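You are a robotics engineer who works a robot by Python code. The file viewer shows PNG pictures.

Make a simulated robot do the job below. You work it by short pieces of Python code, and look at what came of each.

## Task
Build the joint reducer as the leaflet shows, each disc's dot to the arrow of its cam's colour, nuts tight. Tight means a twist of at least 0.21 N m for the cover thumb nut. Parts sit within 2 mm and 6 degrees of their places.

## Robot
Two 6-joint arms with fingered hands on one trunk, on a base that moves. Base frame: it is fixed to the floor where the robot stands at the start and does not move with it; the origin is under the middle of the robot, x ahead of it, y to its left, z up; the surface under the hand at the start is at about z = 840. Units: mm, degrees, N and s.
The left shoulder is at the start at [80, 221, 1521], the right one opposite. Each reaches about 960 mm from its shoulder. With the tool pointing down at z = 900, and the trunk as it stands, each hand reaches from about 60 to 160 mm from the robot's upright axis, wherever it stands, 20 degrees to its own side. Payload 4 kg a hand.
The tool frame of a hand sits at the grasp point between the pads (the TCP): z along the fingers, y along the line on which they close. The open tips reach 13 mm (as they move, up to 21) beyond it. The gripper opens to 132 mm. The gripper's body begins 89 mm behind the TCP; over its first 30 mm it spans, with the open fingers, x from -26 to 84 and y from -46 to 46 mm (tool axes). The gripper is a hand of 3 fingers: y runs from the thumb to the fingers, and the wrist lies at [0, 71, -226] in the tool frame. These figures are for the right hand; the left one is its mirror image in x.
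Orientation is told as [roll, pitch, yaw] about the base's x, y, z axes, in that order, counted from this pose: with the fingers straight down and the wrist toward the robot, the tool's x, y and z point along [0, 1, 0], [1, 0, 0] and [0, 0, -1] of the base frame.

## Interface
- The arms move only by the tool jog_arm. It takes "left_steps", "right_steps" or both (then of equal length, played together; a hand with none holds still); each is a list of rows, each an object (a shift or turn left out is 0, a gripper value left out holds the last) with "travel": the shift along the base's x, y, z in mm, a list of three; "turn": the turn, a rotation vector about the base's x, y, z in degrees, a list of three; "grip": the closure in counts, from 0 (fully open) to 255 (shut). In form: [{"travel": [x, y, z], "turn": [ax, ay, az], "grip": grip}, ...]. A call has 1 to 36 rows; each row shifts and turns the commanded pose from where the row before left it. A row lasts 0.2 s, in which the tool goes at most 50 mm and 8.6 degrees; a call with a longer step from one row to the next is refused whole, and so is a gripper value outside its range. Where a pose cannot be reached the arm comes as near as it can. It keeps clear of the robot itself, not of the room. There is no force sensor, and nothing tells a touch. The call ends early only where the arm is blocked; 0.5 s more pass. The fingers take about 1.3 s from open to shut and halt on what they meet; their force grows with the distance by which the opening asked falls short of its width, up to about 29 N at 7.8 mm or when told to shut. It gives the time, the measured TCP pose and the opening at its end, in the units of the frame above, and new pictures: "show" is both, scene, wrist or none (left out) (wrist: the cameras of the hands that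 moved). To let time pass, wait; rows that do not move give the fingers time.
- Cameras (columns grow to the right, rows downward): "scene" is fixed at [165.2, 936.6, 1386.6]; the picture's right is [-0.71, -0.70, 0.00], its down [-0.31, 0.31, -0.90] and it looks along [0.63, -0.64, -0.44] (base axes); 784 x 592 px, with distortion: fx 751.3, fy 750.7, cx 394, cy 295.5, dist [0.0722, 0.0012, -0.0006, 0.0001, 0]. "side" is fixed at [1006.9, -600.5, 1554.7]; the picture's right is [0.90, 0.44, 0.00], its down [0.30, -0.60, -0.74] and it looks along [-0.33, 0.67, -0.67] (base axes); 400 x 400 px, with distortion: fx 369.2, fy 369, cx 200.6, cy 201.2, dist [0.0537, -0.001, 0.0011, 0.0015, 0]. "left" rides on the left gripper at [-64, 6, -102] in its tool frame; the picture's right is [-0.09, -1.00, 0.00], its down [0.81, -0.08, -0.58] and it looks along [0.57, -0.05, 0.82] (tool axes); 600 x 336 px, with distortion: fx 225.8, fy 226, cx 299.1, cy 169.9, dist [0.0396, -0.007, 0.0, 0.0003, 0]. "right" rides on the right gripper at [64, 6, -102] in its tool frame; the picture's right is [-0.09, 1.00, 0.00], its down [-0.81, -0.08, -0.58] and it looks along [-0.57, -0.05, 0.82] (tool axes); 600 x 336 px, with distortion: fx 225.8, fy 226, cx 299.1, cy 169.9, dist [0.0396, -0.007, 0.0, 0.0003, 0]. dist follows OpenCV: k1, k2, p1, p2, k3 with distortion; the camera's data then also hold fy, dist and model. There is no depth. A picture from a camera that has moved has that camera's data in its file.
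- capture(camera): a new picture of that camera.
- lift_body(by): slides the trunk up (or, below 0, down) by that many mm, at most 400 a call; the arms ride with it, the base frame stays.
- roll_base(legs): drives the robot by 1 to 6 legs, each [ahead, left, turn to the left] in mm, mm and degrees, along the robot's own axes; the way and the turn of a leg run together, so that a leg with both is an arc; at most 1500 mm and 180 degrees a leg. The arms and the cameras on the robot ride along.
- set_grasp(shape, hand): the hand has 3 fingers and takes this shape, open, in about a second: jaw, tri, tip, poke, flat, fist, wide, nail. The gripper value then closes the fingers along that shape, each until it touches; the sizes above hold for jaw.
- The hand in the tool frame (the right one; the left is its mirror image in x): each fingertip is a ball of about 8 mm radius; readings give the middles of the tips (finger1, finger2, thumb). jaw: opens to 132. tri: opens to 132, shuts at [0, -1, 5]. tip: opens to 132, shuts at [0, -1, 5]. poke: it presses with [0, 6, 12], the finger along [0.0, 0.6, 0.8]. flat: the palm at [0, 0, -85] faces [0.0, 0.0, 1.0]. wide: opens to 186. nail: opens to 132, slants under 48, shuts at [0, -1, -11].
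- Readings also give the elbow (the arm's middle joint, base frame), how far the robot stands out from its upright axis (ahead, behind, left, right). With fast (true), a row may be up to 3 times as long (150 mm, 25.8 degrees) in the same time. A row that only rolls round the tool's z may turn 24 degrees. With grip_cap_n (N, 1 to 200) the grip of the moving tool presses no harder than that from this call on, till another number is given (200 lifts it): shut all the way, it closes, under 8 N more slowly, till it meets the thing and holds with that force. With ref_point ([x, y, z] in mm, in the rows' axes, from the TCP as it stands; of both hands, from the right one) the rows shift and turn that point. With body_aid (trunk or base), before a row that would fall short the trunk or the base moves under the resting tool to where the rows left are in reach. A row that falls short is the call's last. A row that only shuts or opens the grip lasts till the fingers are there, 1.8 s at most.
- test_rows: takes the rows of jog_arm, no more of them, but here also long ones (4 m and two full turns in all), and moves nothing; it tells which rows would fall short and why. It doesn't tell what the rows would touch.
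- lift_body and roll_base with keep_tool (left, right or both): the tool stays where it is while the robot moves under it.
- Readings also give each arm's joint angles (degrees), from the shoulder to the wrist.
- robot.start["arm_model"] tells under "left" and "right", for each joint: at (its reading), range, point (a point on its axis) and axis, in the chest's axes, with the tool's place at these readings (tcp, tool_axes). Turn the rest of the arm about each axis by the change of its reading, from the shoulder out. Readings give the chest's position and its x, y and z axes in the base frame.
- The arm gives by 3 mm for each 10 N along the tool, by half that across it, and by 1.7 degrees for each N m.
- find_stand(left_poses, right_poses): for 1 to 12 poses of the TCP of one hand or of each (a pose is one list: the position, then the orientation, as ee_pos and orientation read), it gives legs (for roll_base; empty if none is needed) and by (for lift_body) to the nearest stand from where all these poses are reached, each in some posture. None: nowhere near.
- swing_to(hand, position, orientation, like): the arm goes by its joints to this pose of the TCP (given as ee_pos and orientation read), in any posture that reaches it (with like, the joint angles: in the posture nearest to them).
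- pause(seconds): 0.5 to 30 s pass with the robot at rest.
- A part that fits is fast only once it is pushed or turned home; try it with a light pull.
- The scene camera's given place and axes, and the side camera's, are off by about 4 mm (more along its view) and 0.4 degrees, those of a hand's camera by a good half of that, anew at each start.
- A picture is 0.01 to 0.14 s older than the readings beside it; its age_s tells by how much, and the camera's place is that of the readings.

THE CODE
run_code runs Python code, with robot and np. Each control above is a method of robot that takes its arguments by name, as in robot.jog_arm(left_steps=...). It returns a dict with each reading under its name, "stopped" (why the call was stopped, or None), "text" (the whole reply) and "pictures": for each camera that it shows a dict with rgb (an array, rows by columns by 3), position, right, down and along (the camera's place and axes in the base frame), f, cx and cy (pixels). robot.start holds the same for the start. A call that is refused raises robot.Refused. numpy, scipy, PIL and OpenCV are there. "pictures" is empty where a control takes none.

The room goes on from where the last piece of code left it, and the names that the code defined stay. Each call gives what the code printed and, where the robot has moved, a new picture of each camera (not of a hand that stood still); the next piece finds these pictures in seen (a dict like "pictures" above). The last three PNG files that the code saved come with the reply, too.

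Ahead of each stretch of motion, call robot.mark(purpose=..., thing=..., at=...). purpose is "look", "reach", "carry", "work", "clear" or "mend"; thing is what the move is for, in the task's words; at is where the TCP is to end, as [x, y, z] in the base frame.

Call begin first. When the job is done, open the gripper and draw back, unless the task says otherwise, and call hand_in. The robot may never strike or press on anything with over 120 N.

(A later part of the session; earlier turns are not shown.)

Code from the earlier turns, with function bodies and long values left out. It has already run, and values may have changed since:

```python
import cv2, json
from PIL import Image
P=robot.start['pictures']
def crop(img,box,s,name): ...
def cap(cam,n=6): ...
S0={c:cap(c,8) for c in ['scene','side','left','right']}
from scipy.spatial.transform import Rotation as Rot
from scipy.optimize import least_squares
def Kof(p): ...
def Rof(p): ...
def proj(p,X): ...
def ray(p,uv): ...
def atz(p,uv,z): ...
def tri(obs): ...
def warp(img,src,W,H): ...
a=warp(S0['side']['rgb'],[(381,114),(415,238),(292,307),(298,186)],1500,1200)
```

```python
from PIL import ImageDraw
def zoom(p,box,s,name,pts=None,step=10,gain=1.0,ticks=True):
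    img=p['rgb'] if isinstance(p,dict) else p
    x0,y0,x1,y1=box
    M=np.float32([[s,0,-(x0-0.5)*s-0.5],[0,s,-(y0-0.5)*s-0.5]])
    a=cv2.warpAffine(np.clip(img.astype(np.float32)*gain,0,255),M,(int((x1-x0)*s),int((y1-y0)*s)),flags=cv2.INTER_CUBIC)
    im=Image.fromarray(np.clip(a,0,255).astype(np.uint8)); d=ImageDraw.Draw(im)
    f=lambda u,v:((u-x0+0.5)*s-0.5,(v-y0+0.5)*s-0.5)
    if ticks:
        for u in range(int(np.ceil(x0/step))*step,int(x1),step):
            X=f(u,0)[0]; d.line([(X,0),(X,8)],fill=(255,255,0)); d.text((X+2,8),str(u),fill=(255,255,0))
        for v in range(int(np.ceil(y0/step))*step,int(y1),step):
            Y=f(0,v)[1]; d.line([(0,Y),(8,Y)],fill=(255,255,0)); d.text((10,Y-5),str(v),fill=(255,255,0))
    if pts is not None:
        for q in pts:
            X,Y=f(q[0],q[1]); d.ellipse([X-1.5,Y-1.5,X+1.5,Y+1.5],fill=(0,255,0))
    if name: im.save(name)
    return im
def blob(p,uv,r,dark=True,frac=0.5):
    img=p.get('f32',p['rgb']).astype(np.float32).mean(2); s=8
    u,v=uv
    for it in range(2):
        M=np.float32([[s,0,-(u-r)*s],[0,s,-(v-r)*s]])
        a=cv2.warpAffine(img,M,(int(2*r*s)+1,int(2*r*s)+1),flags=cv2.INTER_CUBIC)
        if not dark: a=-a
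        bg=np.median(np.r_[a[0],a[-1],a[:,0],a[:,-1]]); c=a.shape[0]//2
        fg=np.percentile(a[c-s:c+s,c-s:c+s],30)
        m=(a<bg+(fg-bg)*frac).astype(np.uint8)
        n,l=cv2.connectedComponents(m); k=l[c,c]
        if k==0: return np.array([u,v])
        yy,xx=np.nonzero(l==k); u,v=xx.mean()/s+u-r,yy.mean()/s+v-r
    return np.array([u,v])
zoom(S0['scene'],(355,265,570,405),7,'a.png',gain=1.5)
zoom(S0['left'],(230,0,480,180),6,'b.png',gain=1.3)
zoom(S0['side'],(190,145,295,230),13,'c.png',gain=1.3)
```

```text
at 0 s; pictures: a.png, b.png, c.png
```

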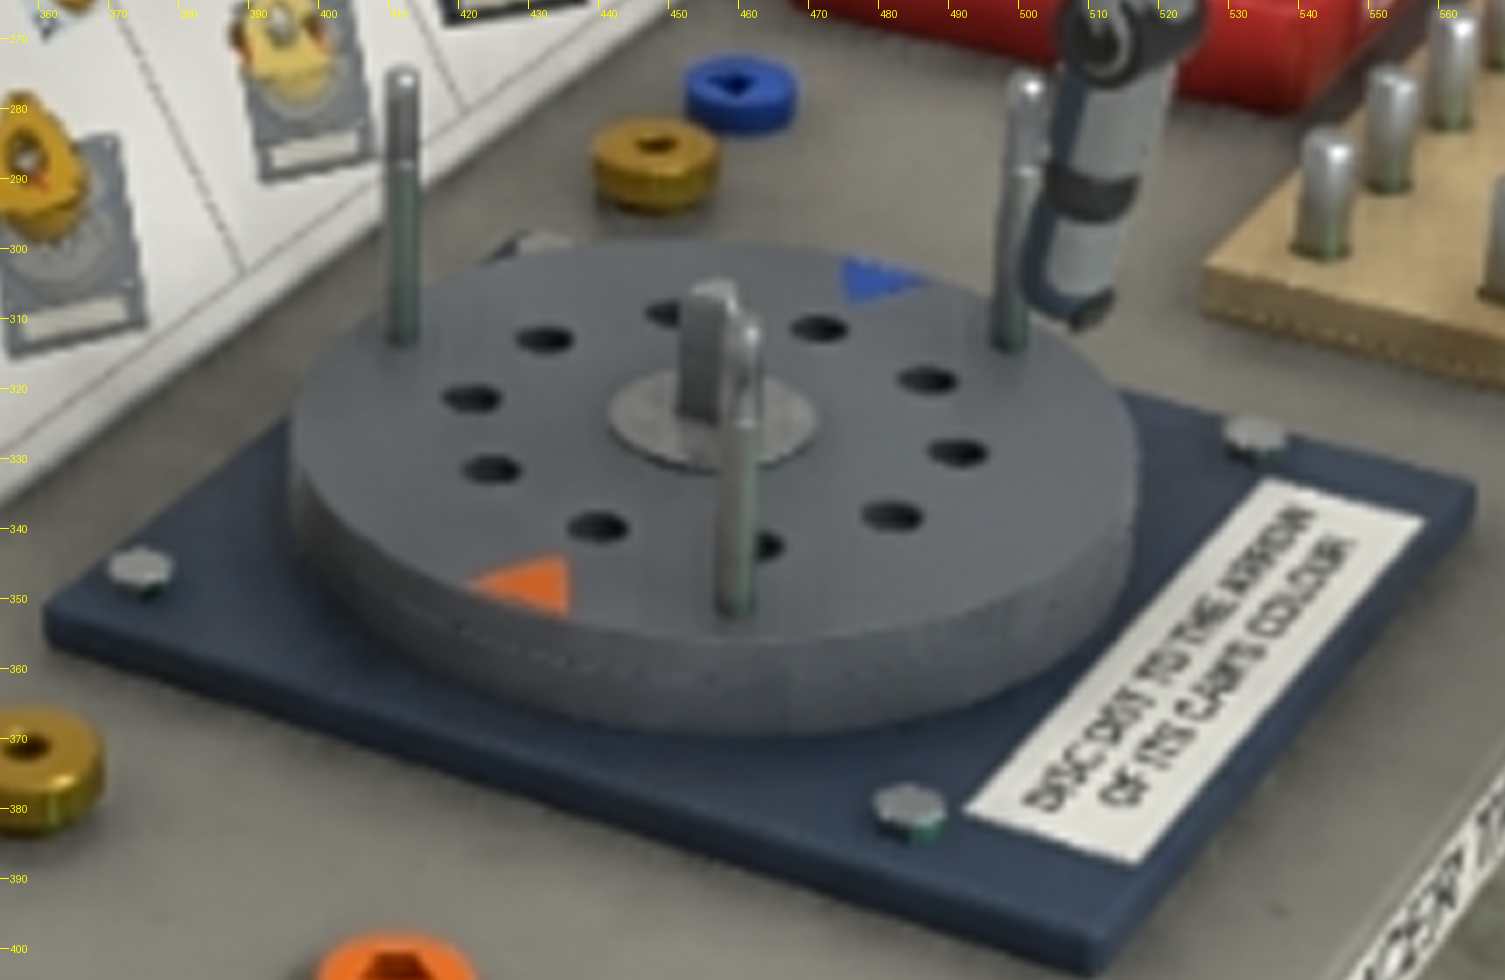

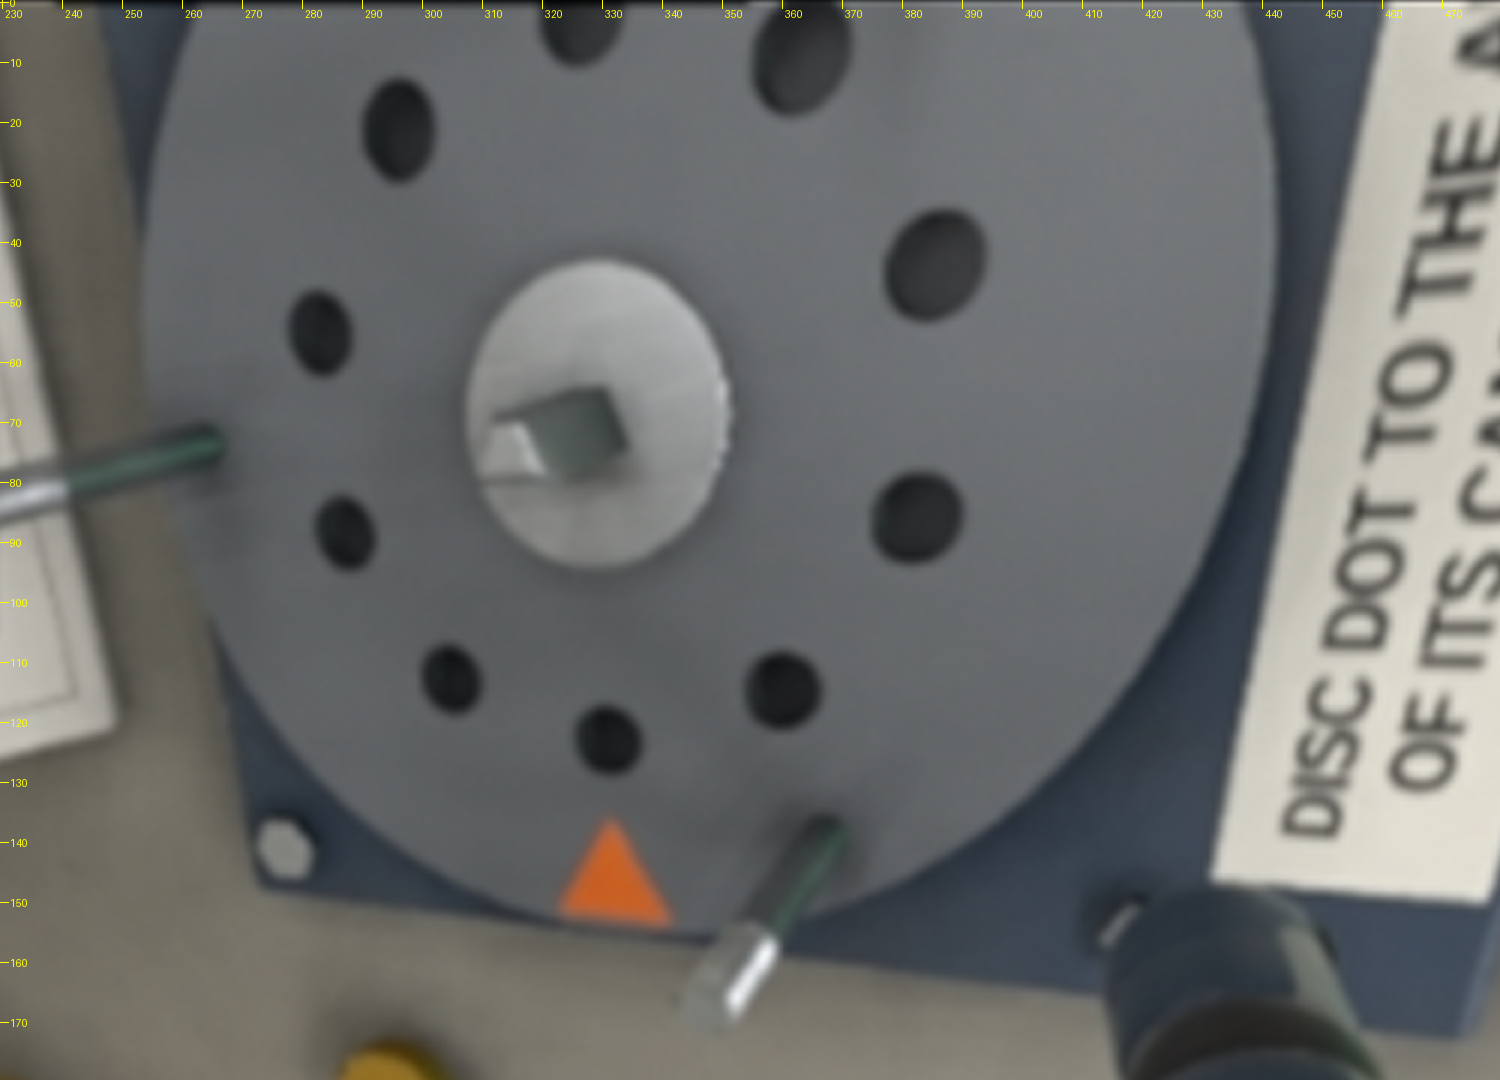

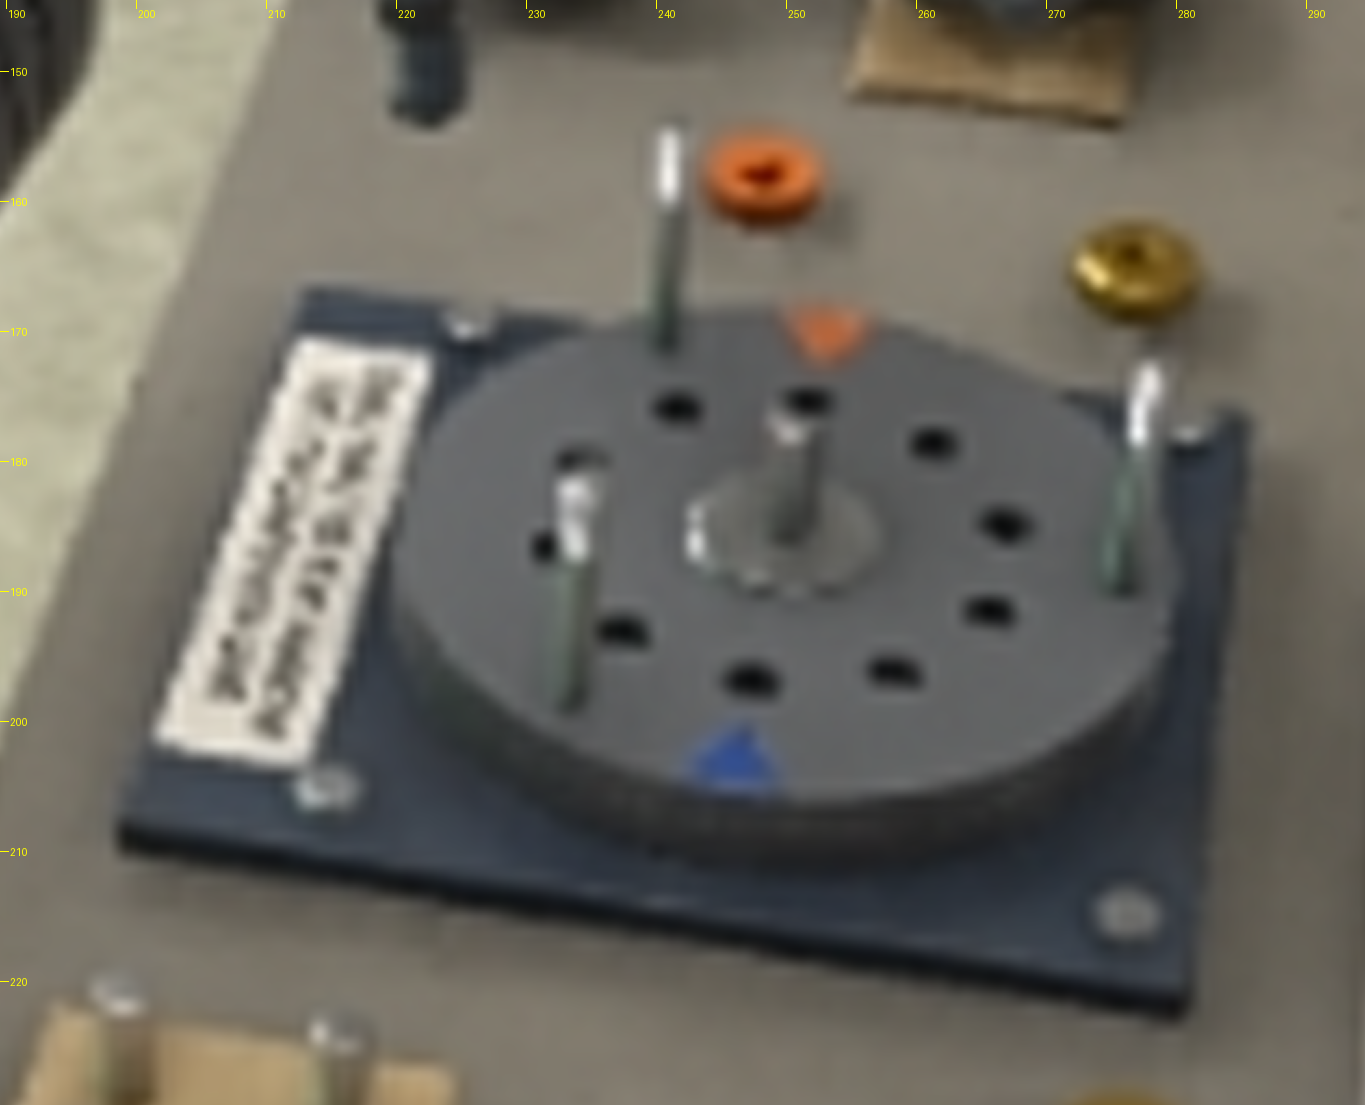

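```python
H={'scene':{0:(440,339.9),2:(482,338.3),3:(491.3,329.1),4:(487,318.9),5:(471.5,311.5),7:(432.3,313),8:(422,321.4),9:(424.7,331.6)},
'left':{0:(331,123),1:(360,114.5),2:(382.5,86),3:(385.3,43.7),6:(296,21.3),7:(283,55),8:(287,88.5),9:(304.7,113)},
'side':{0:(251.5,175.5),1:(241.6,176),4:(237.4,193),5:(247.3,196.8),6:(258.3,196.2),7:(265.6,191.5),8:(266.7,185),9:(261.3,178.7)}}
rr={'scene':7,'left':14,'side':3.5}
for c in H:
    for k in H[c]:
        q=blob(S0[c],H[c][k],rr[c],frac=0.4); 
        if np.linalg.norm(q-H[c][k])<1: H[c][k]=q
        else: print('bad',c,k,q)
for k in range(10):
    obs=[(S0[c],np.array(H[c][k])) for c in H if k in H[c]]
    if len(obs)>1:
        X,e=tri(obs); print(k,X.round(1),e)
for c in H:
    X=atz(S0[c],[H[c][k] for k in H[c]],868)
    ks=np.array(list(H[c]))
    f=lambda v:np.r_[v[0]+v[2]*np.cos(np.radians(v[3]+36*ks))-X[:,0],v[1]+v[2]*np.sin(np.radians(v[3]+36*ks))-X[:,1]]
    r=least_squares(f,[800,200,50,90]); print(c,r.x.round(2),np.abs(r.fun).max().round(2))
zoom(S0['scene'],(515,235,635,330),11,'a.png',gain=1.5)
zoom(S0['right'],(330,0,490,170),7,'b.png',gain=1.1)
zoom(S0['side'],(160,210,260,330),10,'c.png',gain=1.2)
```

```text
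0 [755.7 248.  877.1] [array([1.5, 1.4]), array([-4.1,  0.6]), array([-0.5, -0. ])]
1 [728.4 233.2 874.7] [array([-2.8,  1.2]), array([-0.9,  0.3])]
2 [716.3 203.9 878.8] [array([2.1, 0.7]), array([-3.9,  1.4])]
3 [723.1 174.6 879.4] [array([2.1, 0.6]), array([-4.1,  1.8])]
4 [750.1 153.1 878.4] [array([0.6, 0.2]), array([ 0.3, -0.1])]
5 [781.2 150.8 878.4] [array([0.6, 0.2]), array([ 0.3, -0.1])]
6 [803.9 168.2 874. ] [array([-2.7,  1.8]), array([-0.9,  0.4])]
7 [816.8 195.9 876.6] [array([1.5, 1.9]), array([-4.7,  0.7]), array([-0.5, -0. ])]
8 [810.1 225.8 876.4] [array([1.4, 1.8]), array([-4.4,  0.7]), array([-0.5,  0. ])]
9 [786.3 245.5 876.9] [array([1.5, 1.6]), array([-4.1,  0.7]), array([-0.5,  0. ])]
scene [782.49 184.56  51.09 103.52] 0.4
left [766.01 200.32  51.03 103.13] 0.11
side [765.36 210.77  50.57 103.15] 0.36
at 0 s; pictures: a.png, b.png, c.png
```

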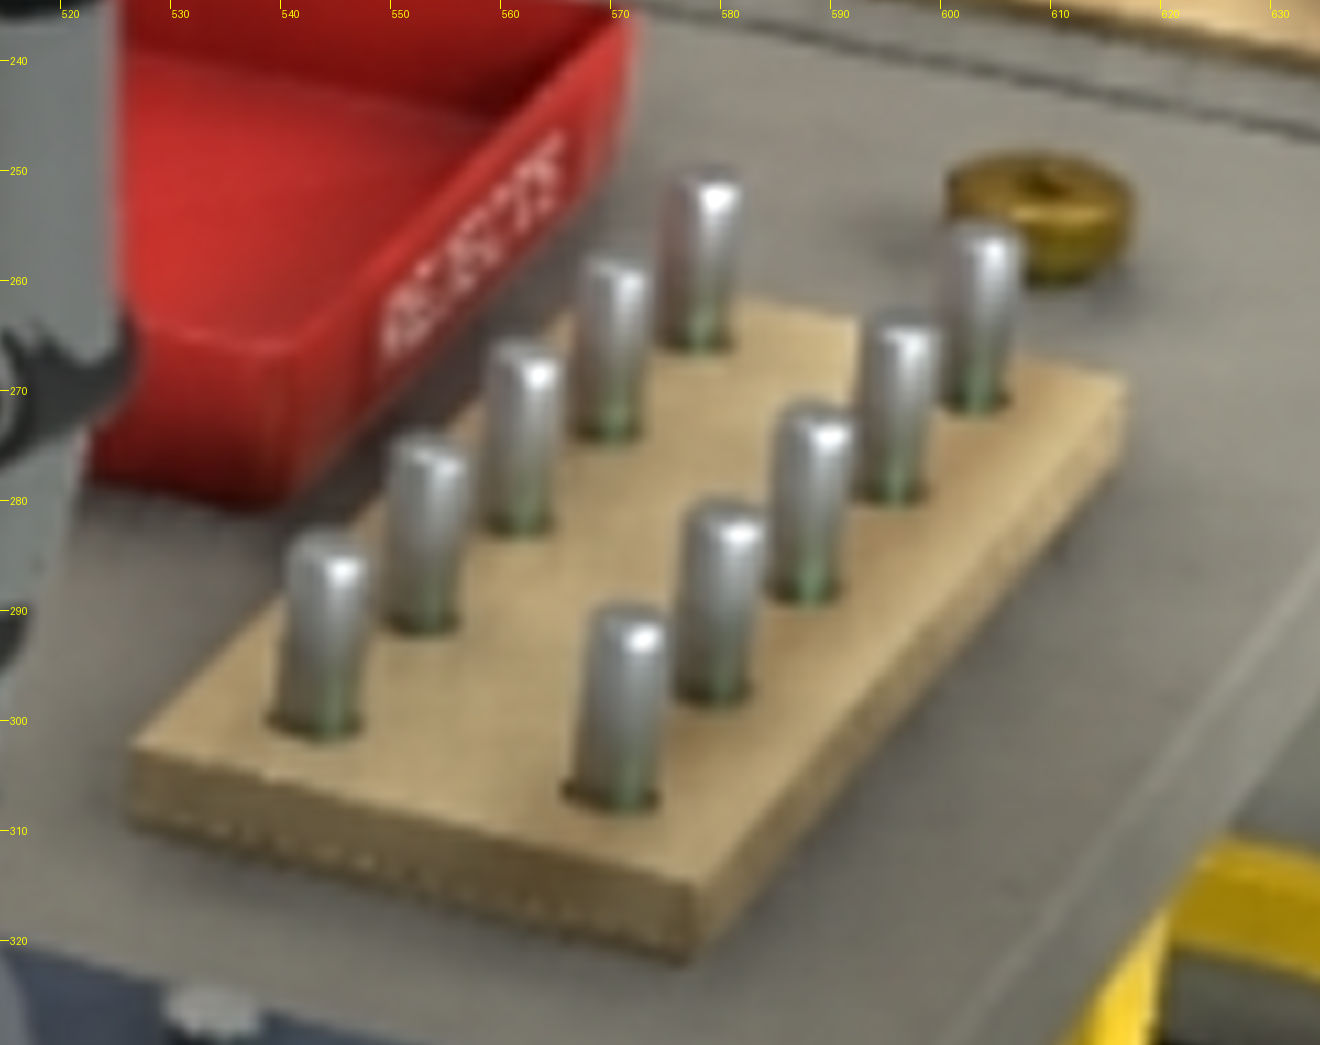

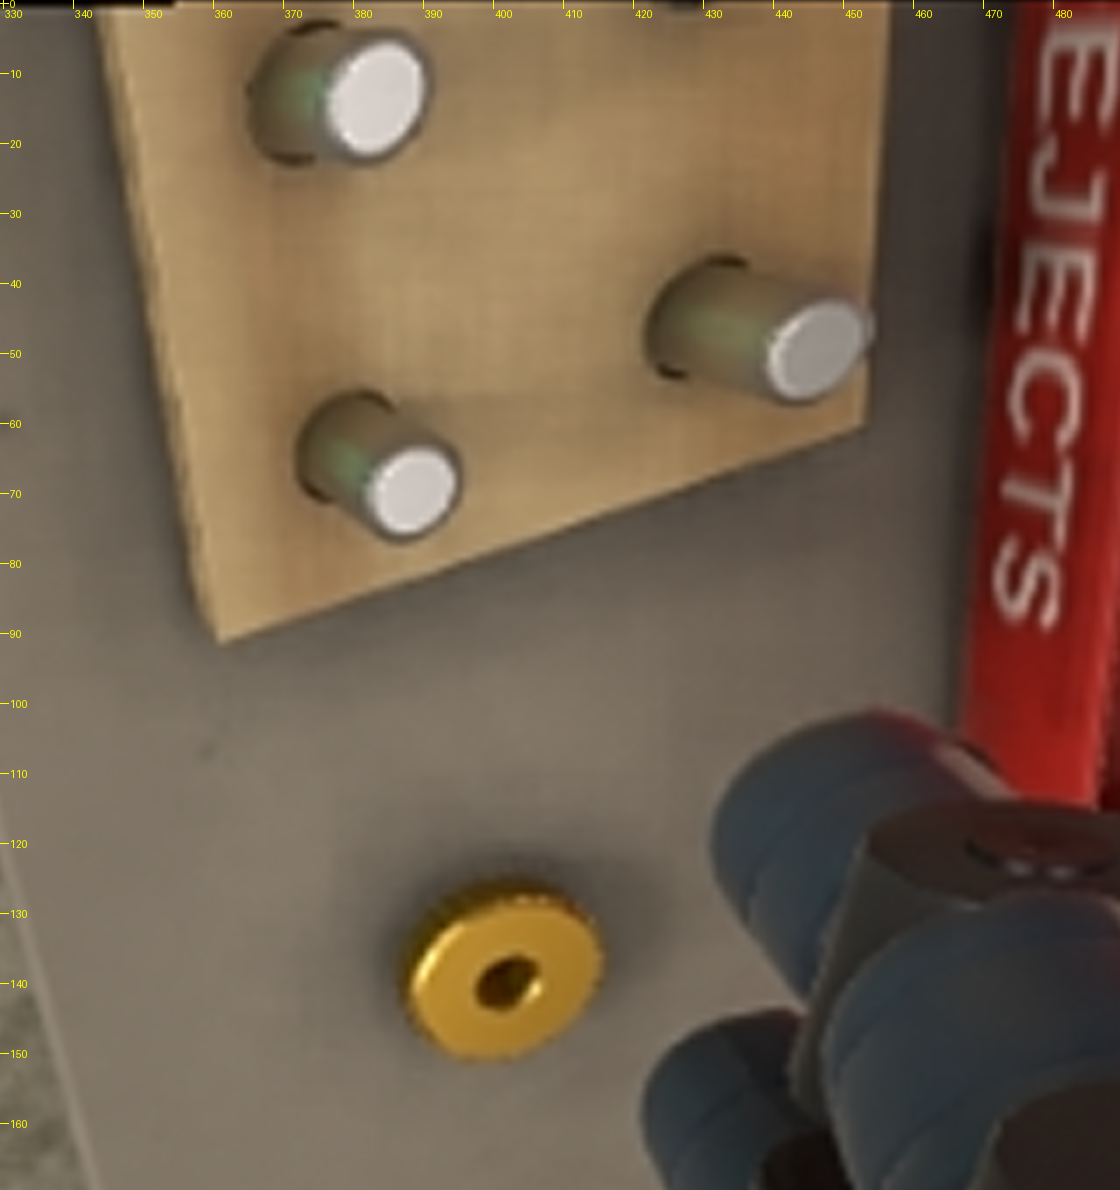

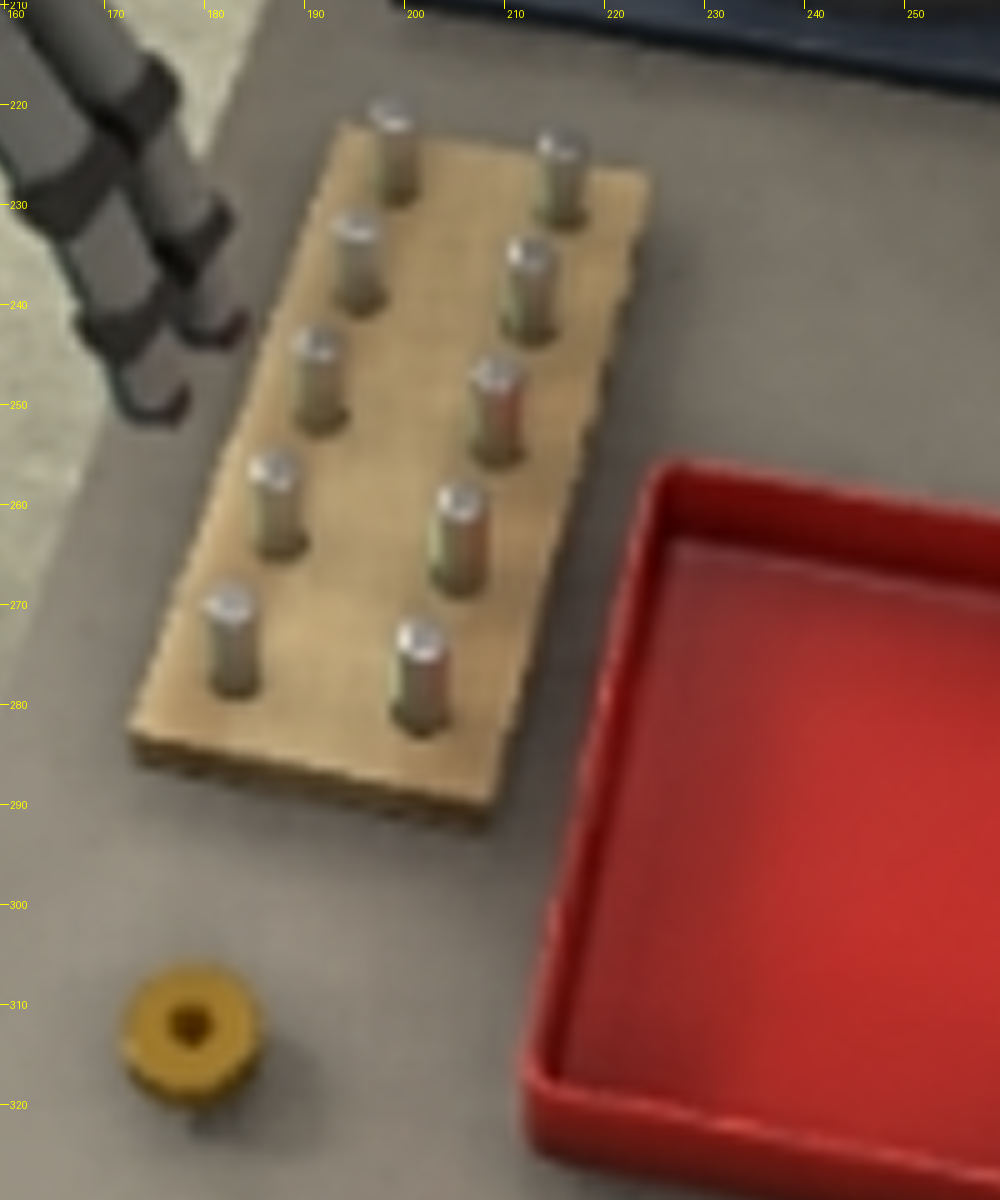

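```python
AM=robot.start['arm_model']
R0=np.array([[0,1,0],[1,0,0],[0,0,-1.]]).T
def Rtool(o): return Rot.from_euler('xyz',o,degrees=True).as_matrix()@R0
def ori(R): return Rot.from_matrix(R@R0.T).as_euler('xyz',degrees=True)
JI=[0,1,3,4,5,6]
def rodr(a,t):
    K=np.array([[0,-a[2],a[1]],[a[2],0,-a[0]],[-a[1],a[0],0]]); return np.eye(3)+np.sin(t)*K+(1-np.cos(t))*K@K
def fk(h,q,pts=False):
    m=AM[h]; R=np.eye(3); t=np.zeros(3); P=[]
    for j,i in enumerate(JI):
        a=np.array(m['axis'][i]); a=a/np.linalg.norm(a); p=np.array(m['point'][i])
        P.append(R@p+t)
        Rj=rodr(a,np.radians(q[j]-m['at'][i])); t=t+R@(p-Rj@p); R=R@Rj
    out=(R@np.array(m['tcp'])+t, R@np.array(m['tool_axes']).T)
    return out+(P,) if pts else out
CH=np.array(robot.start['chest position']); CA=np.array(robot.start['chest axes']).T
for h in ['left','right']:
    q=[AM[h]['at'][i] for i in JI]; p,R=fk(h,q); print(CH+CA@p,CH+p, ori(CA@R),ori(R))
LO=np.array([AM['left']['range'][i][0] for i in JI]);HI=np.array([AM['left']['range'][i][1] for i in JI])
def ik(h,pos,R,stand,q0):
    # stand=(x,y,heading,chest z)
    Rz=Rot.from_euler('z',stand[2],degrees=True).as_matrix(); c=np.array([stand[0],stand[1],stand[3]])+Rz@np.array([6.3,0,0])
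    pc=Rz.T@(np.array(pos)-c)+np.array([0,0,4.]); Rc=Rz.T@R
    def f(q):
        p,Rr=fk(h,q); return np.r_[p-pc,200*Rot.from_matrix(Rr@Rc.T).as_rotvec()]
    r=least_squares(f,np.clip(q0,LO+.1,HI-.1),bounds=(LO,HI),xtol=1e-4,ftol=1e-4)
    return r.x,np.linalg.norm(r.fun)
sc,sd,lf,rt=[S0[c] for c in ['scene','side','left','right']]
def T(name,**k):
    X,e=tri([(S0[c],np.array(v,float)) for c,v in k.items()]); print(name,X.round(1),e); return X
T('nutA',scene=(609.2,251.3),side=(178.6,312),right=(402,139.7))
T('nutB',scene=(448.3,285.3),side=(276.5,233))
T('blue',scene=(460.3,276.6),side=(276.6,249.8))
T('nutC',scene=(358.7,371.3),side=(276.7,164),left=(294.3,184))
T('orange',scene=(411.5,404),side=(248.3,158),left=(362,209))
T('cover',scene=(220.5,343),side=(330.5,143),left=(214,222))
T('disc1',scene=(325.3,426),left=(326,261))
T('disc2',scene=(250,491),left=(329,310),side=(272,119))
T('hub',scene=(432,430.5),side=(230,128))
T('stud far',scene=(412,274.7),side=(278,172.7),left=(223,86))
T('stud left',scene=(460.7,309.5),side=(241,154.5),left=(347.5,168))
T('stud right',scene=(501,275.3),side=(233.8,181.5))
T('shaft',scene=(456.5,305.5),side=(250.2,177),left=(314,75))
T('pin last near',scene=(603.8,255.8),side=(182.7,269.6),right=(388.3,69.7))
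T('pin last far',scene=(578.6,251),side=(201.6,273.1),right=(446,49.6))
T('pin first near',scene=(571.7,290.8),side=(198.8,220.7))
T('pin first far',scene=(544.6,284.2),side=(215.6,223.9))
T('rack corner',scene=(617,268.8),side=(172.4,282.6),right=(361,91.3))
print('spacer',atz(sd,(319.4,347.3),843))
print('leaflet bottom',atz(sc,(353,338),840),atz(sd,(292,307),840))
T('leaflet top left',scene=(260,148),side=(381,114))
print('edge',atz(sc,[(407,591),(590,352)],840),atz(rt,[(298,0),(353,196)],840), atz(sd,[(150,303),(210,152)],840))
```

```text
[724.95328 220.34752 993.3672 ] [727.  220.4 996.2] [ 4.17944157e-03 -2.88072226e+01  8.97532728e-03] [ 1.06922311e-02 -2.90306758e+01  5.82591739e-03]
[ 657.32988 -170.25308  987.6699 ] [ 659.4 -170.2  990.2] [ 4.83181040e-06 -1.26047225e-01  5.73578767e-03] [ 0.0057121 -0.3495002  0.0057121]
nutA [ 775.7 -236.6  858.5] [array([2.1, 1.9]), array([ 0.3, -0.7]), array([4.2, 1. ])]
nutB [892.5  73.9 858.7] [array([0.8, 0.4]), array([ 0.6, -0.2])]
blue [908.9  24.1 853.3] [array([0.6, 0.3]), array([ 0.5, -0.1])]
nutC [799.  361.7 857.3] [array([1.4, 1.6]), array([-0.4,  0.3]), array([-2.7,  1. ])]
orange [702.4 361.  851.6] [array([1.6, 1.4]), array([-0.8,  0.1]), array([-4.1,  0.4])]
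cover [930.7 485.7 898.5] [array([0.6, 1.3]), array([-0.3,  0.8]), array([-2. ,  1.7])]
disc1 [726.4 479.2 864.9] [array([3. , 2.7]), array([-2.8,  0.7])]
disc2 [698.4 607.9 866.4] [array([0.4, 1.6]), array([-2.8,  1. ]), array([-1. ,  0.6])]
hub [606.6 433.6 900.2] [array([-0.2, -0.1]), array([-0.1,  0. ])]
stud far [838.6 217.3 937.1] [array([1.7, 2.9]), array([ 0. , -0.3]), array([-5.5, -0. ])]
stud left [716.4 251.9 938.9] [array([2.8, 2. ]), array([ 0.1, -0.3]), array([-5.5,  0.2])]
stud right [748.4 126.5 939.4] [array([1.8, 0.5]), array([ 1. , -0.2])]
shaft [766.8 200.  908.7] [array([2.4, 1.7]), array([-0.1, -0. ]), array([-5.2,  1.4])]
pin last near [ 741.  -153.7  885.5] [array([2.1, 1.6]), array([ 0.1, -0.6]), array([ 5.7, -0.1])]
pin last far [ 783.6 -143.6  884.8] [array([2. , 1.7]), array([ 0.2, -0.4]), array([ 6.4, -0.6])]
pin first near [7.067e+02 1.000e-01 8.864e+02] [array([1.2, 0.2]), array([ 0.7, -0. ])]
pin first far [749.9   9.  886.2] [array([1.2, 0.3]), array([ 0.8, -0.1])]
rack corner [ 726.5 -177.7  858.5] [array([2. , 1.6]), array([ 0.1, -0.8]), array([4.6, 0.3])]
spacer [[1057.94748096 -173.10693386  843.        ]]
leaflet bottom [[899.2244656  283.36526862 840.        ]] [[ 985.2874271  -107.22663969  840.        ]]
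leaflet top left [1036.1  325.2 1108. ] [array([0.7, 0.8]), array([ 0.5, -0.5])]
edge [[513.44331784 568.62022417 840.        ]
 [627.32292427  71.09760318 840.        ]] [[ 666.86490829 -100.34029082  840.        ]
 [ 724.65944489 -331.37244155  840.        ]] [[ 702.25840785 -237.18659494  840.        ]
 [ 570.22982113  354.10656644  840.        ]]
at 0 s; pictures: none, as the robot has not moved
```

```python
import time
def Rdown(yaw): return Rtool([0,0,yaw])
t0=time.time()
for zc in [1521,1400,1300]:
  for d in [400,500,550,600,650,700]:
    row=[]
    for sgn in [-1,1]:
        q=np.array([-4.5,54.2,21.8,3.2,-115.8,4.9]); res={}
        for yaw in range(0,181,30):
            q,e=ik('right',[d,-221,900],Rdown(sgn*yaw),(0,0,0,zc),q)
            row.append((sgn*yaw,e<1,q.copy()))
    row=sorted(row,key=lambda a:a[0])
    print(zc,d,' '.join((f'{a[0]}:{a[2][4]:.0f}' if a[1] else '--') for a in row))
print(time.time()-t0)
print(robot.find_stand(right_poses=[[767,199,900,0,0,13],[741,-153,880,0,0,13]]))
```

```text
1521 400 -- -- -- -- -- -- -- -- -- -- -- -- -- --
1521 500 -- -150:-62 -120:-79 -90:-98 -60:-114 -- -- -- -- 60:-114 90:-98 120:-79 150:-62 --
1521 550 -- -150:-61 -120:-78 -90:-95 -60:-110 -- -- -- -- 60:-110 90:-95 120:-78 150:-61 --
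1521 600 -- -150:-59 -120:-75 -90:-92 -60:-105 -30:-112 0:-114 0:-114 30:-112 60:-105 90:-92 120:-75 150:-59 --
1521 650 -- -- -- -- -- -- -- -- -- -- -- -- -- --
1521 700 -- -- -- -- -- -- -- -- -- -- -- -- -- --
1400 400 -- -- -- -- -- -- -- -- -- -- -- -- -- --
1400 500 -- -- -- -- -- -- -- -- -- -- -- -- -- --
1400 550 -- -- -- -- -- -- -- -- -- -- -- -- -- --
1400 600 -- -- -- -- -- -- -- -- -- -- -- -- -- --
1400 650 -- -- -- -- -- -- -- -- -- -- -- -- -- --
1400 700 -- -- -- -- -- -- -- -- -- -- -- -- -- --
1300 400 -- -- -- -- -- -- -- -- -- -- -- -- -- --
1300 500 -- -- -- -- -- -- -- -- -- -- -- -- -- --
1300 550 -- -- -- -- -- -- -- -- -- -- -- -- -- --
1300 600 -- -- -- -- -- -- -- -- -- -- -- -- -- --
1300 650 -- -- -- -- -- -- -- -- -- -- -- -- -- --
1300 700 -- -- -- -- -- -- -- -- -- -- -- -- -- --
5.196483850479126
{'stopped': None, 'text': 'legs: None\nby: None', 'legs': None, 'by': None, 'pictures': {}}
at 0 s; pictures: scene, side
```

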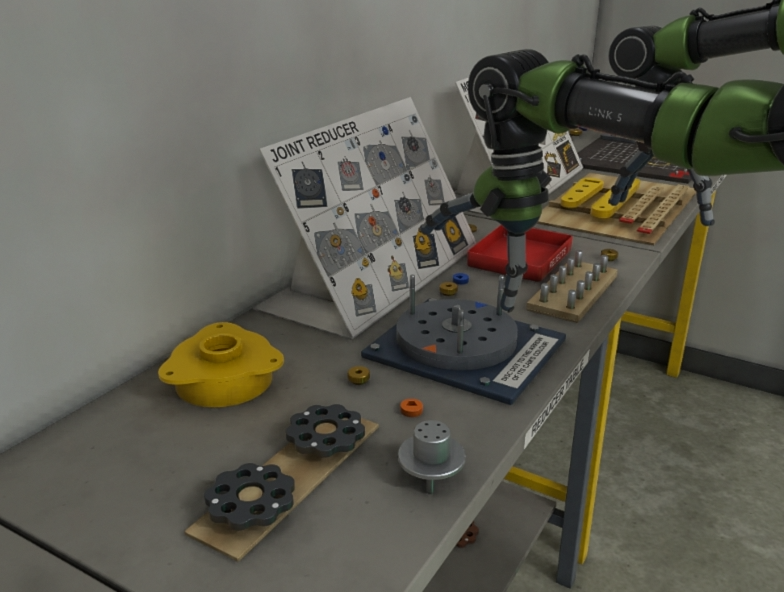

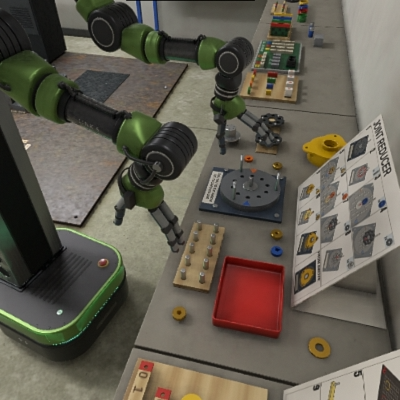

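```python
zoom(S0['scene'],(385,385,485,505),9,'a.png',gain=1.5)
zoom(S0['side'],(0,130,200,380),5,'b.png',gain=1.4)
zoom(S0['scene'],(400,130,560,330),6,'c.png',gain=1.8)
```

```text
at 0 s; pictures: a.png, b.png, c.png
```

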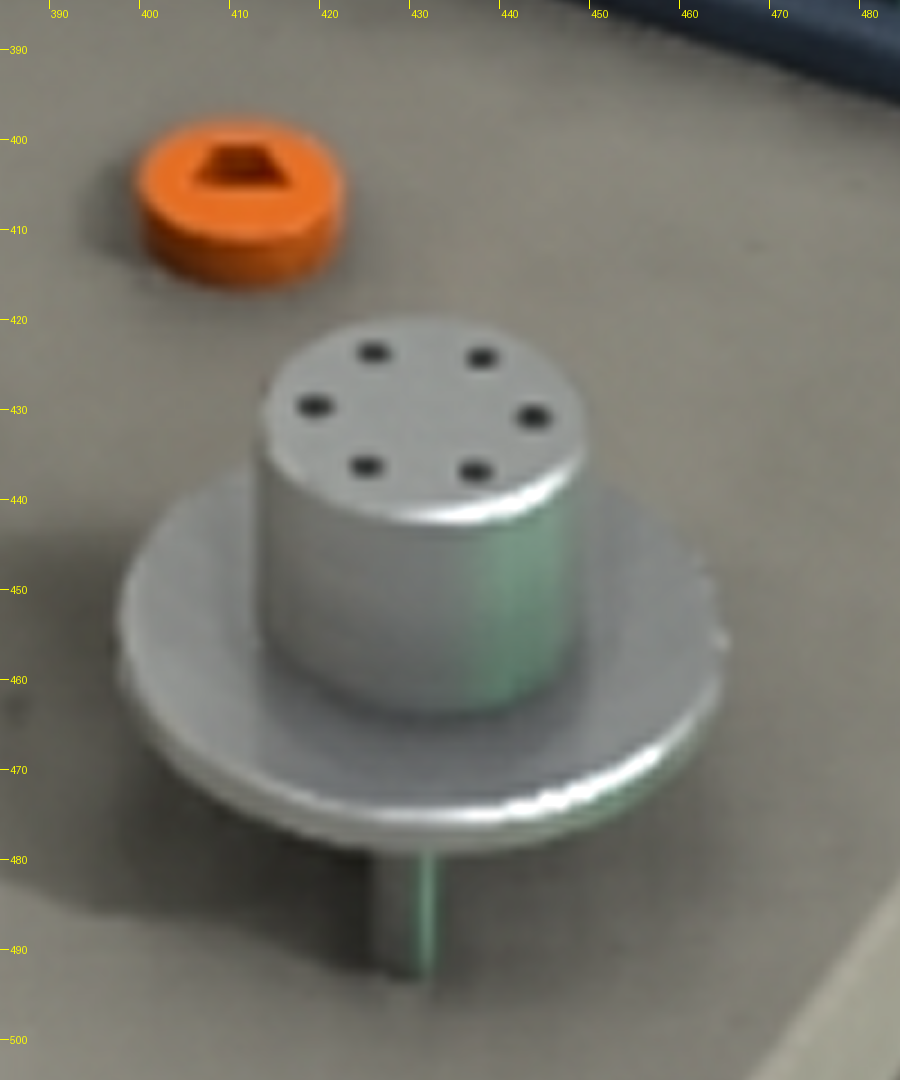

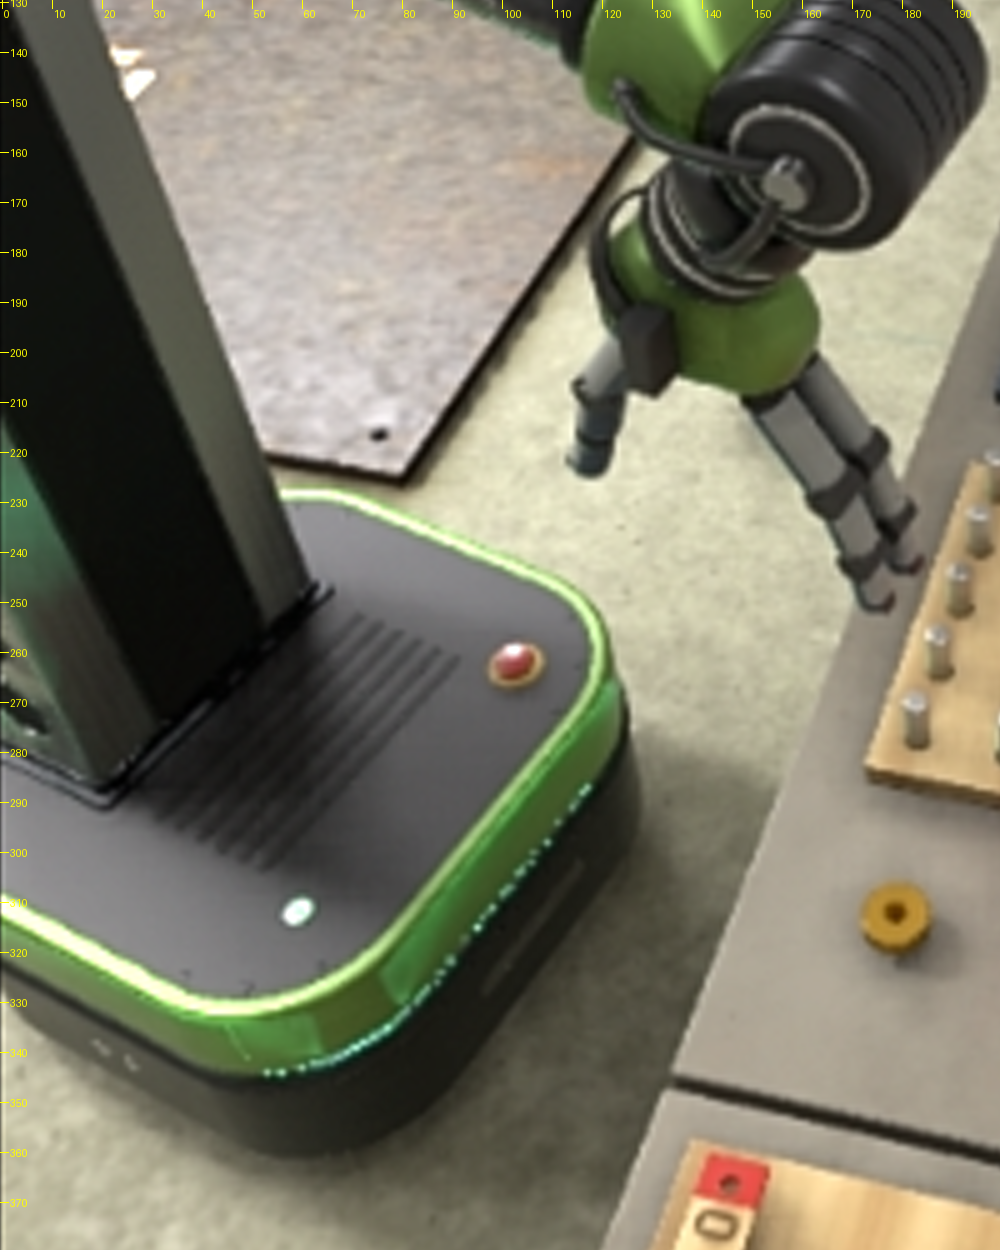

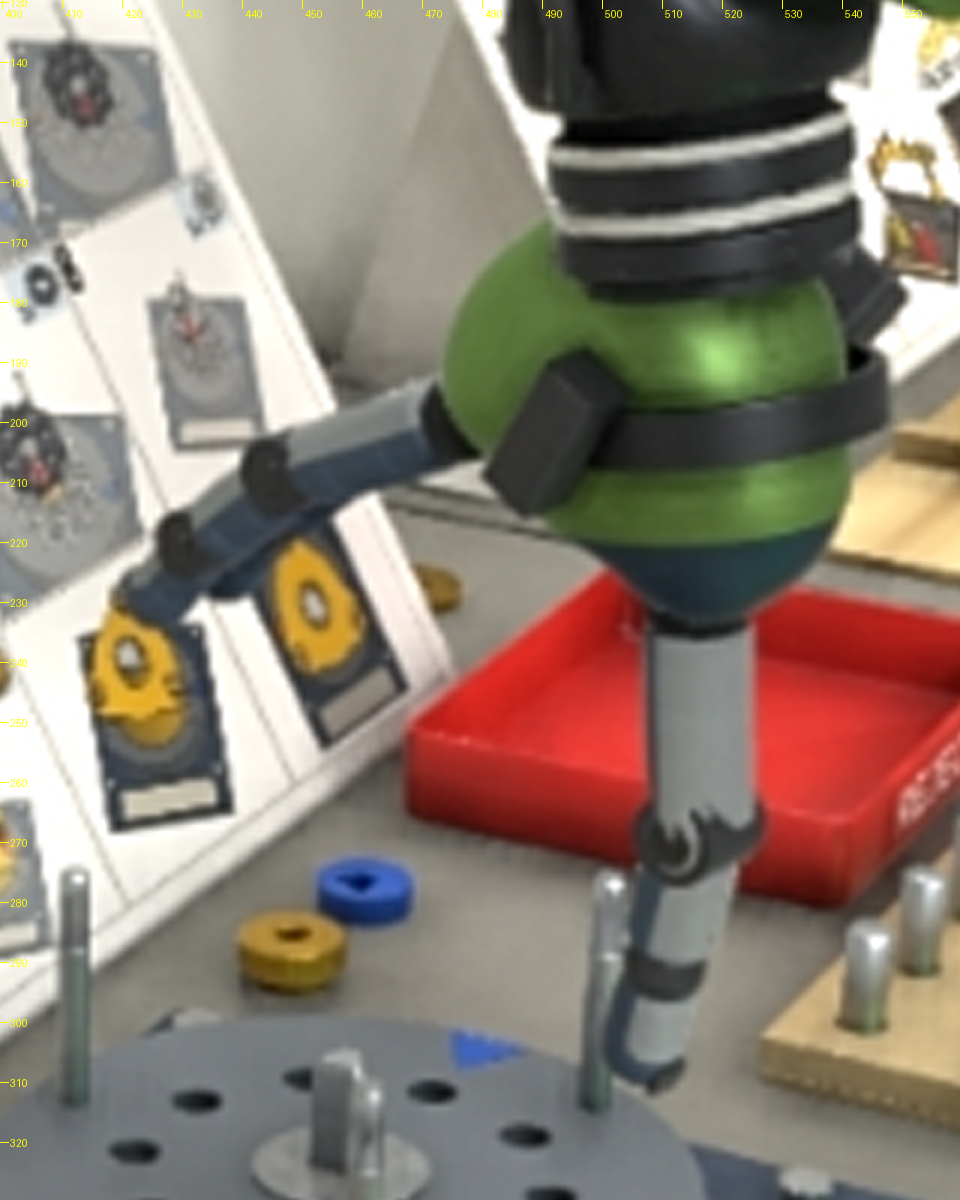

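```python
def setup(h):
    m=AM[h]; q=np.array([m['at'][i] for i in JI]); 
    p,R,P=fk(h,np.zeros(6),True); print(h,'zero tcp',p.round(1),R.round(2).tolist(),[x.round(1).tolist() for x in P])
    # axes at zero
    Rr=np.eye(3); A=[]
    for j,i in enumerate(JI):
        a=np.array(m['axis'][i]);a/=np.linalg.norm(a); A.append(Rr@a); Rr=Rr@rodr(a,np.radians(-m['at'][i]))
    print(np.round(A,3).tolist())
    return p,R,P,A
Z={h:setup(h) for h in ['left','right']}
print(tri([(sd,np.array((59,312.))),(rt,np.array((134,37.)))]))
```

```text
left zero tcp [ 168.6  220.7 -934.3] [[-0.0, 0.76, 0.65], [1.0, -0.0, 0.0], [0.0, 0.65, -0.76]] [[73.7, 220.6, 104.1], [74.1, 220.6, 0.5], [113.5, 220.6, -374.4], [76.0, 220.7, -483.9], [76.9, 220.7, -716.5], [77.2, 220.7, -786.5]]
[[-0.004, -0.0, 1.0], [0.0, -1.0, -0.0], [0.0, -1.0, -0.0], [-0.004, -0.0, 1.0], [-0.0, -1.0, -0.0], [-0.004, -0.0, 1.0]]
right zero tcp [ 168.6 -220.9 -934.6] [[-0.0, 0.76, 0.65], [1.0, -0.0, 0.0], [0.0, 0.65, -0.76]] [[73.7, -221.1, 104.0], [74.1, -221.1, 0.4], [113.5, -221.0, -374.4], [76.0, -221.0, -484.0], [76.9, -220.9, -716.6], [77.1, -220.9, -786.6]]
[[0.004, 0.0, -1.0], [0.0, -1.0, -0.0], [0.0, -1.0, -0.0], [0.004, 0.0, -1.0], [0.0, -1.0, -0.0], [0.004, 0.0, -1.0]]
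(array([ 159.53794734, -134.24165024,  270.69804927]), [array([-0.9, -0.6]), array([ 1.5, -0.3])])
at 0 s; pictures: none, as the robot has not moved
```

```python
def Rx(a):a=np.radians(a);return np.array([[1,0,0],[0,np.cos(a),-np.sin(a)],[0,np.sin(a),np.cos(a)]])
def Ry(a):a=np.radians(a);return np.array([[np.cos(a),0,np.sin(a)],[0,1,0],[-np.sin(a),0,np.cos(a)]])
def Rz(a):a=np.radians(a);return np.array([[np.cos(a),-np.sin(a),0],[np.sin(a),np.cos(a),0],[0,0,1]])
RT0=Ry(-40)@R0
wrap=lambda a:(a+180)%360-180
def ika(h,pos,R,stand):
    sg=1 if h=='left' else -1
    Rh=Rz(stand[2]); S=np.array([stand[0],stand[1],stand[3]])+Rh@np.array([80.4,sg*220.8,0.8])
    W=Rh.T@(np.asarray(pos,float)+R@np.array([0,71,-226.])-S); Rl=Rh.T@R
    q0=np.degrees(np.arctan2(W[1],W[0])); r=np.hypot(W[0],W[1]); D=np.hypot(r,W[2])
    L1=np.hypot(38,375);L2=np.hypot(38,342); a1=np.degrees(np.arctan2(38,375)); a2=np.degrees(np.arctan2(-38,342))
    c=(D*D-L1*L1-L2*L2)/(2*L1*L2)
    if c>1: return None,-(D-L1-L2)
    b=np.degrees(np.arccos(c)); q3=b+a1-a2
    q1=np.degrees(np.arctan2(r,-W[2])-np.arctan2(L2*np.sin(np.radians(b)),L1+L2*np.cos(np.radians(b))))-a1
    M=(Rz(q0)@Ry(-(q1+q3))).T@Rl@RT0.T   # Rz(q4) Ry(-q5) Rz(q6)
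    t=np.arccos(np.clip(M[2,2],-1,1)); q4=np.degrees(np.arctan2(M[1,2],M[0,2])); q6=np.degrees(np.arctan2(M[2,1],-M[2,0]))
    q=np.array([sg*q0,q1,q3,sg*q4,-np.degrees(t),sg*q6])
    return q,L1+L2-D
for h in ['left','right']:
    s=robot.start; print(ika(h,s[h+'_ee_pos'],Rtool(s[h+'_orientation']),(0,0,0,1521)),s[h+'_joint angles'])
def ok(h,pos,R,stand,m=2):
    q,e=ika(h,pos,R,stand)
    return q is not None and e>3 and np.all(q>LO+m) and np.all(q<HI-m)
for zc in [1587,1521,1450,1380,1300]:
  for d in [350,400,450,500,550,600,650,700,750]:
    print(zc,d,''.join('#' if ok('right',[d,-221,885],Rdown(y),(0,0,0,zc)) else '.' for y in range(0,181,5)))
print(atz(sd,[(75,324),(120,262),(45,332),(112,245),(0,310)],271).round(0))
print(atz(rt,[(165,30),(150,68),(80,78)],271).round(0))
print(atz(sc,[(567,585),(676,375),(585,563)],0).round(0))
```

```text
(array([ 7.56044289e-02,  3.75715311e+01,  5.48096996e+01,  6.33823204e-02,
       -1.03881355e+02, -1.23159284e-01]), np.float64(49.336698086272236)) [0.0, 36.6, 0.0, 56.8, 0.0, -104.6, 0.0]
(None, np.float64(-1.5544322504106844)) [-4.5, 54.2, 0.0, 21.8, 3.2, -115.8, 4.9]
1587 350 .........###########################.
1587 400 ........############################.
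1587 450 ......#############################..
1587 500 ###################################..
1587 550 ....###############################..
1587 600 ................###################..
1587 650 .........................###########.
1587 700 .....................................
1587 750 .....................................
1521 350 ..............#####################..
1521 400 .............######################..
1521 450 .............######################..
1521 500 ............#######################..
1521 550 .........##########################..
1521 600 ...################################..
1521 650 ................###################..
1521 700 ........................###########..
1521 750 .....................................
1450 350 .................##################..
1450 400 .................##################..
1450 450 ................###################..
1450 500 ................###################..
1450 550 ..............#####################..
1450 600 .............######################..
1450 650 ......#############################..
1450 700 .................##################..
1450 750 .........................##########..
1380 350 ....................###############..
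1380 400 ....................###############..
1380 450 ...................################..
1380 500 ..................#################..
1380 550 ..................#################..
1380 600 ................###################..
1380 650 ..............#####################..
1380 700 ...........########################..
1380 750 ....................###############..
1300 350 ........................#####........
1300 400 .......................###########...
1300 450 .......................###########...
1300 500 ......................############...
1300 550 .....................#############...
1300 600 ....................##############...
1300 650 ..................################...
1300 700 ................###################..
1300 750 ...............####################..
[[ 254. -148.  271.]
 [ 231.  169.  271.]
 [ 177. -220.  271.]
 [ 140.  234.  271.]
 [ -45. -225.  271.]]
[[ 257. -124.  271.]
 [ 161. -222.  271.]
 [ -84. -235.  271.]]
[[  797.  -275.     0.]
 [ 1047. -1329.     0.]
 [  804.  -364.     0.]]
at 0 s; pictures: none, as the robot has not moved
```

```python
def ortho(p,c,half,z,res=0.1,name=None,gain=1.3,grid=10,yaw=0):
    # top view: image up = +x (rotated by yaw), image left = +y
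    n=int(2*half/res); g=(np.arange(n)-(n-1)/2)*res
    A,B=np.meshgrid(g,g); loc=np.stack([-B.ravel(),-A.ravel(),0*A.ravel()],1)@Rz(yaw).T
    X=loc+np.array([c[0],c[1],z]); uv=proj(p,X).astype(np.float32)
    a=cv2.remap(p.get('f32',p['rgb']).astype(np.float32),uv[:,0].reshape(n,n),uv[:,1].reshape(n,n),cv2.INTER_CUBIC)
    im=Image.fromarray(np.clip(a*gain,0,255).astype(np.uint8)); d=ImageDraw.Draw(im)
    if grid:
        for k in range(-int(half//grid),int(half//grid)+1):
            t=(n-1)/2-k*grid/res; d.line([(t,0),(t,8)],fill=(255,255,0)); d.text((t+2,8),str(k*grid),fill=(255,255,0)); d.line([(0,t),(8,t)],fill=(255,255,0)); d.text((10,t-5),str(k*grid),fill=(255,255,0))
        m=(n-1)/2; d.line([(m-6,m),(m+6,m)],fill=(0,255,0)); d.line([(m,m-6),(m,m+6)],fill=(0,255,0))
    if name: im.save(name)
    return im
def hcat(ims,name):
    W=sum(i.width for i in ims);Hh=max(i.height for i in ims); o=Image.new('RGB',(W,Hh)); x=0
    for i in ims: o.paste(i,(x,0)); x+=i.width
    o.save(name)
d1=atz(sc,(325.3,426),866)[0]; d2=atz(sc,(250,491),866)[0]; print(d1,d2)
hcat([ortho(sc,d1,60,866,.16,gain=2),ortho(sc,d2,60,866,.16,gain=2)],'a.png')
cv=atz(sc,(220.5,353),886)[0]; print(cv)
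hcat([ortho(sc,cv,100,886,.25),ortho(lf,(766,200),100,873,.25)],'b.png')
oc=atz(sc,(411.5,404.5),852)[0]; bc=atz(sc,(460.3,277),852)[0]
hcat([ortho(sc,oc,20,852,.08),ortho(sc,bc,20,852,.08),ortho(sd,atz(sd,(276.6,250.7),852)[0],20,852,.08)],'c.png')
```

```text
[731.66201974 479.23823566 866.        ] [701.12872704 606.45295608 866.        ]
[931.24714302 487.76812925 886.        ]
at 0 s; pictures: a.png, b.png, c.png
```

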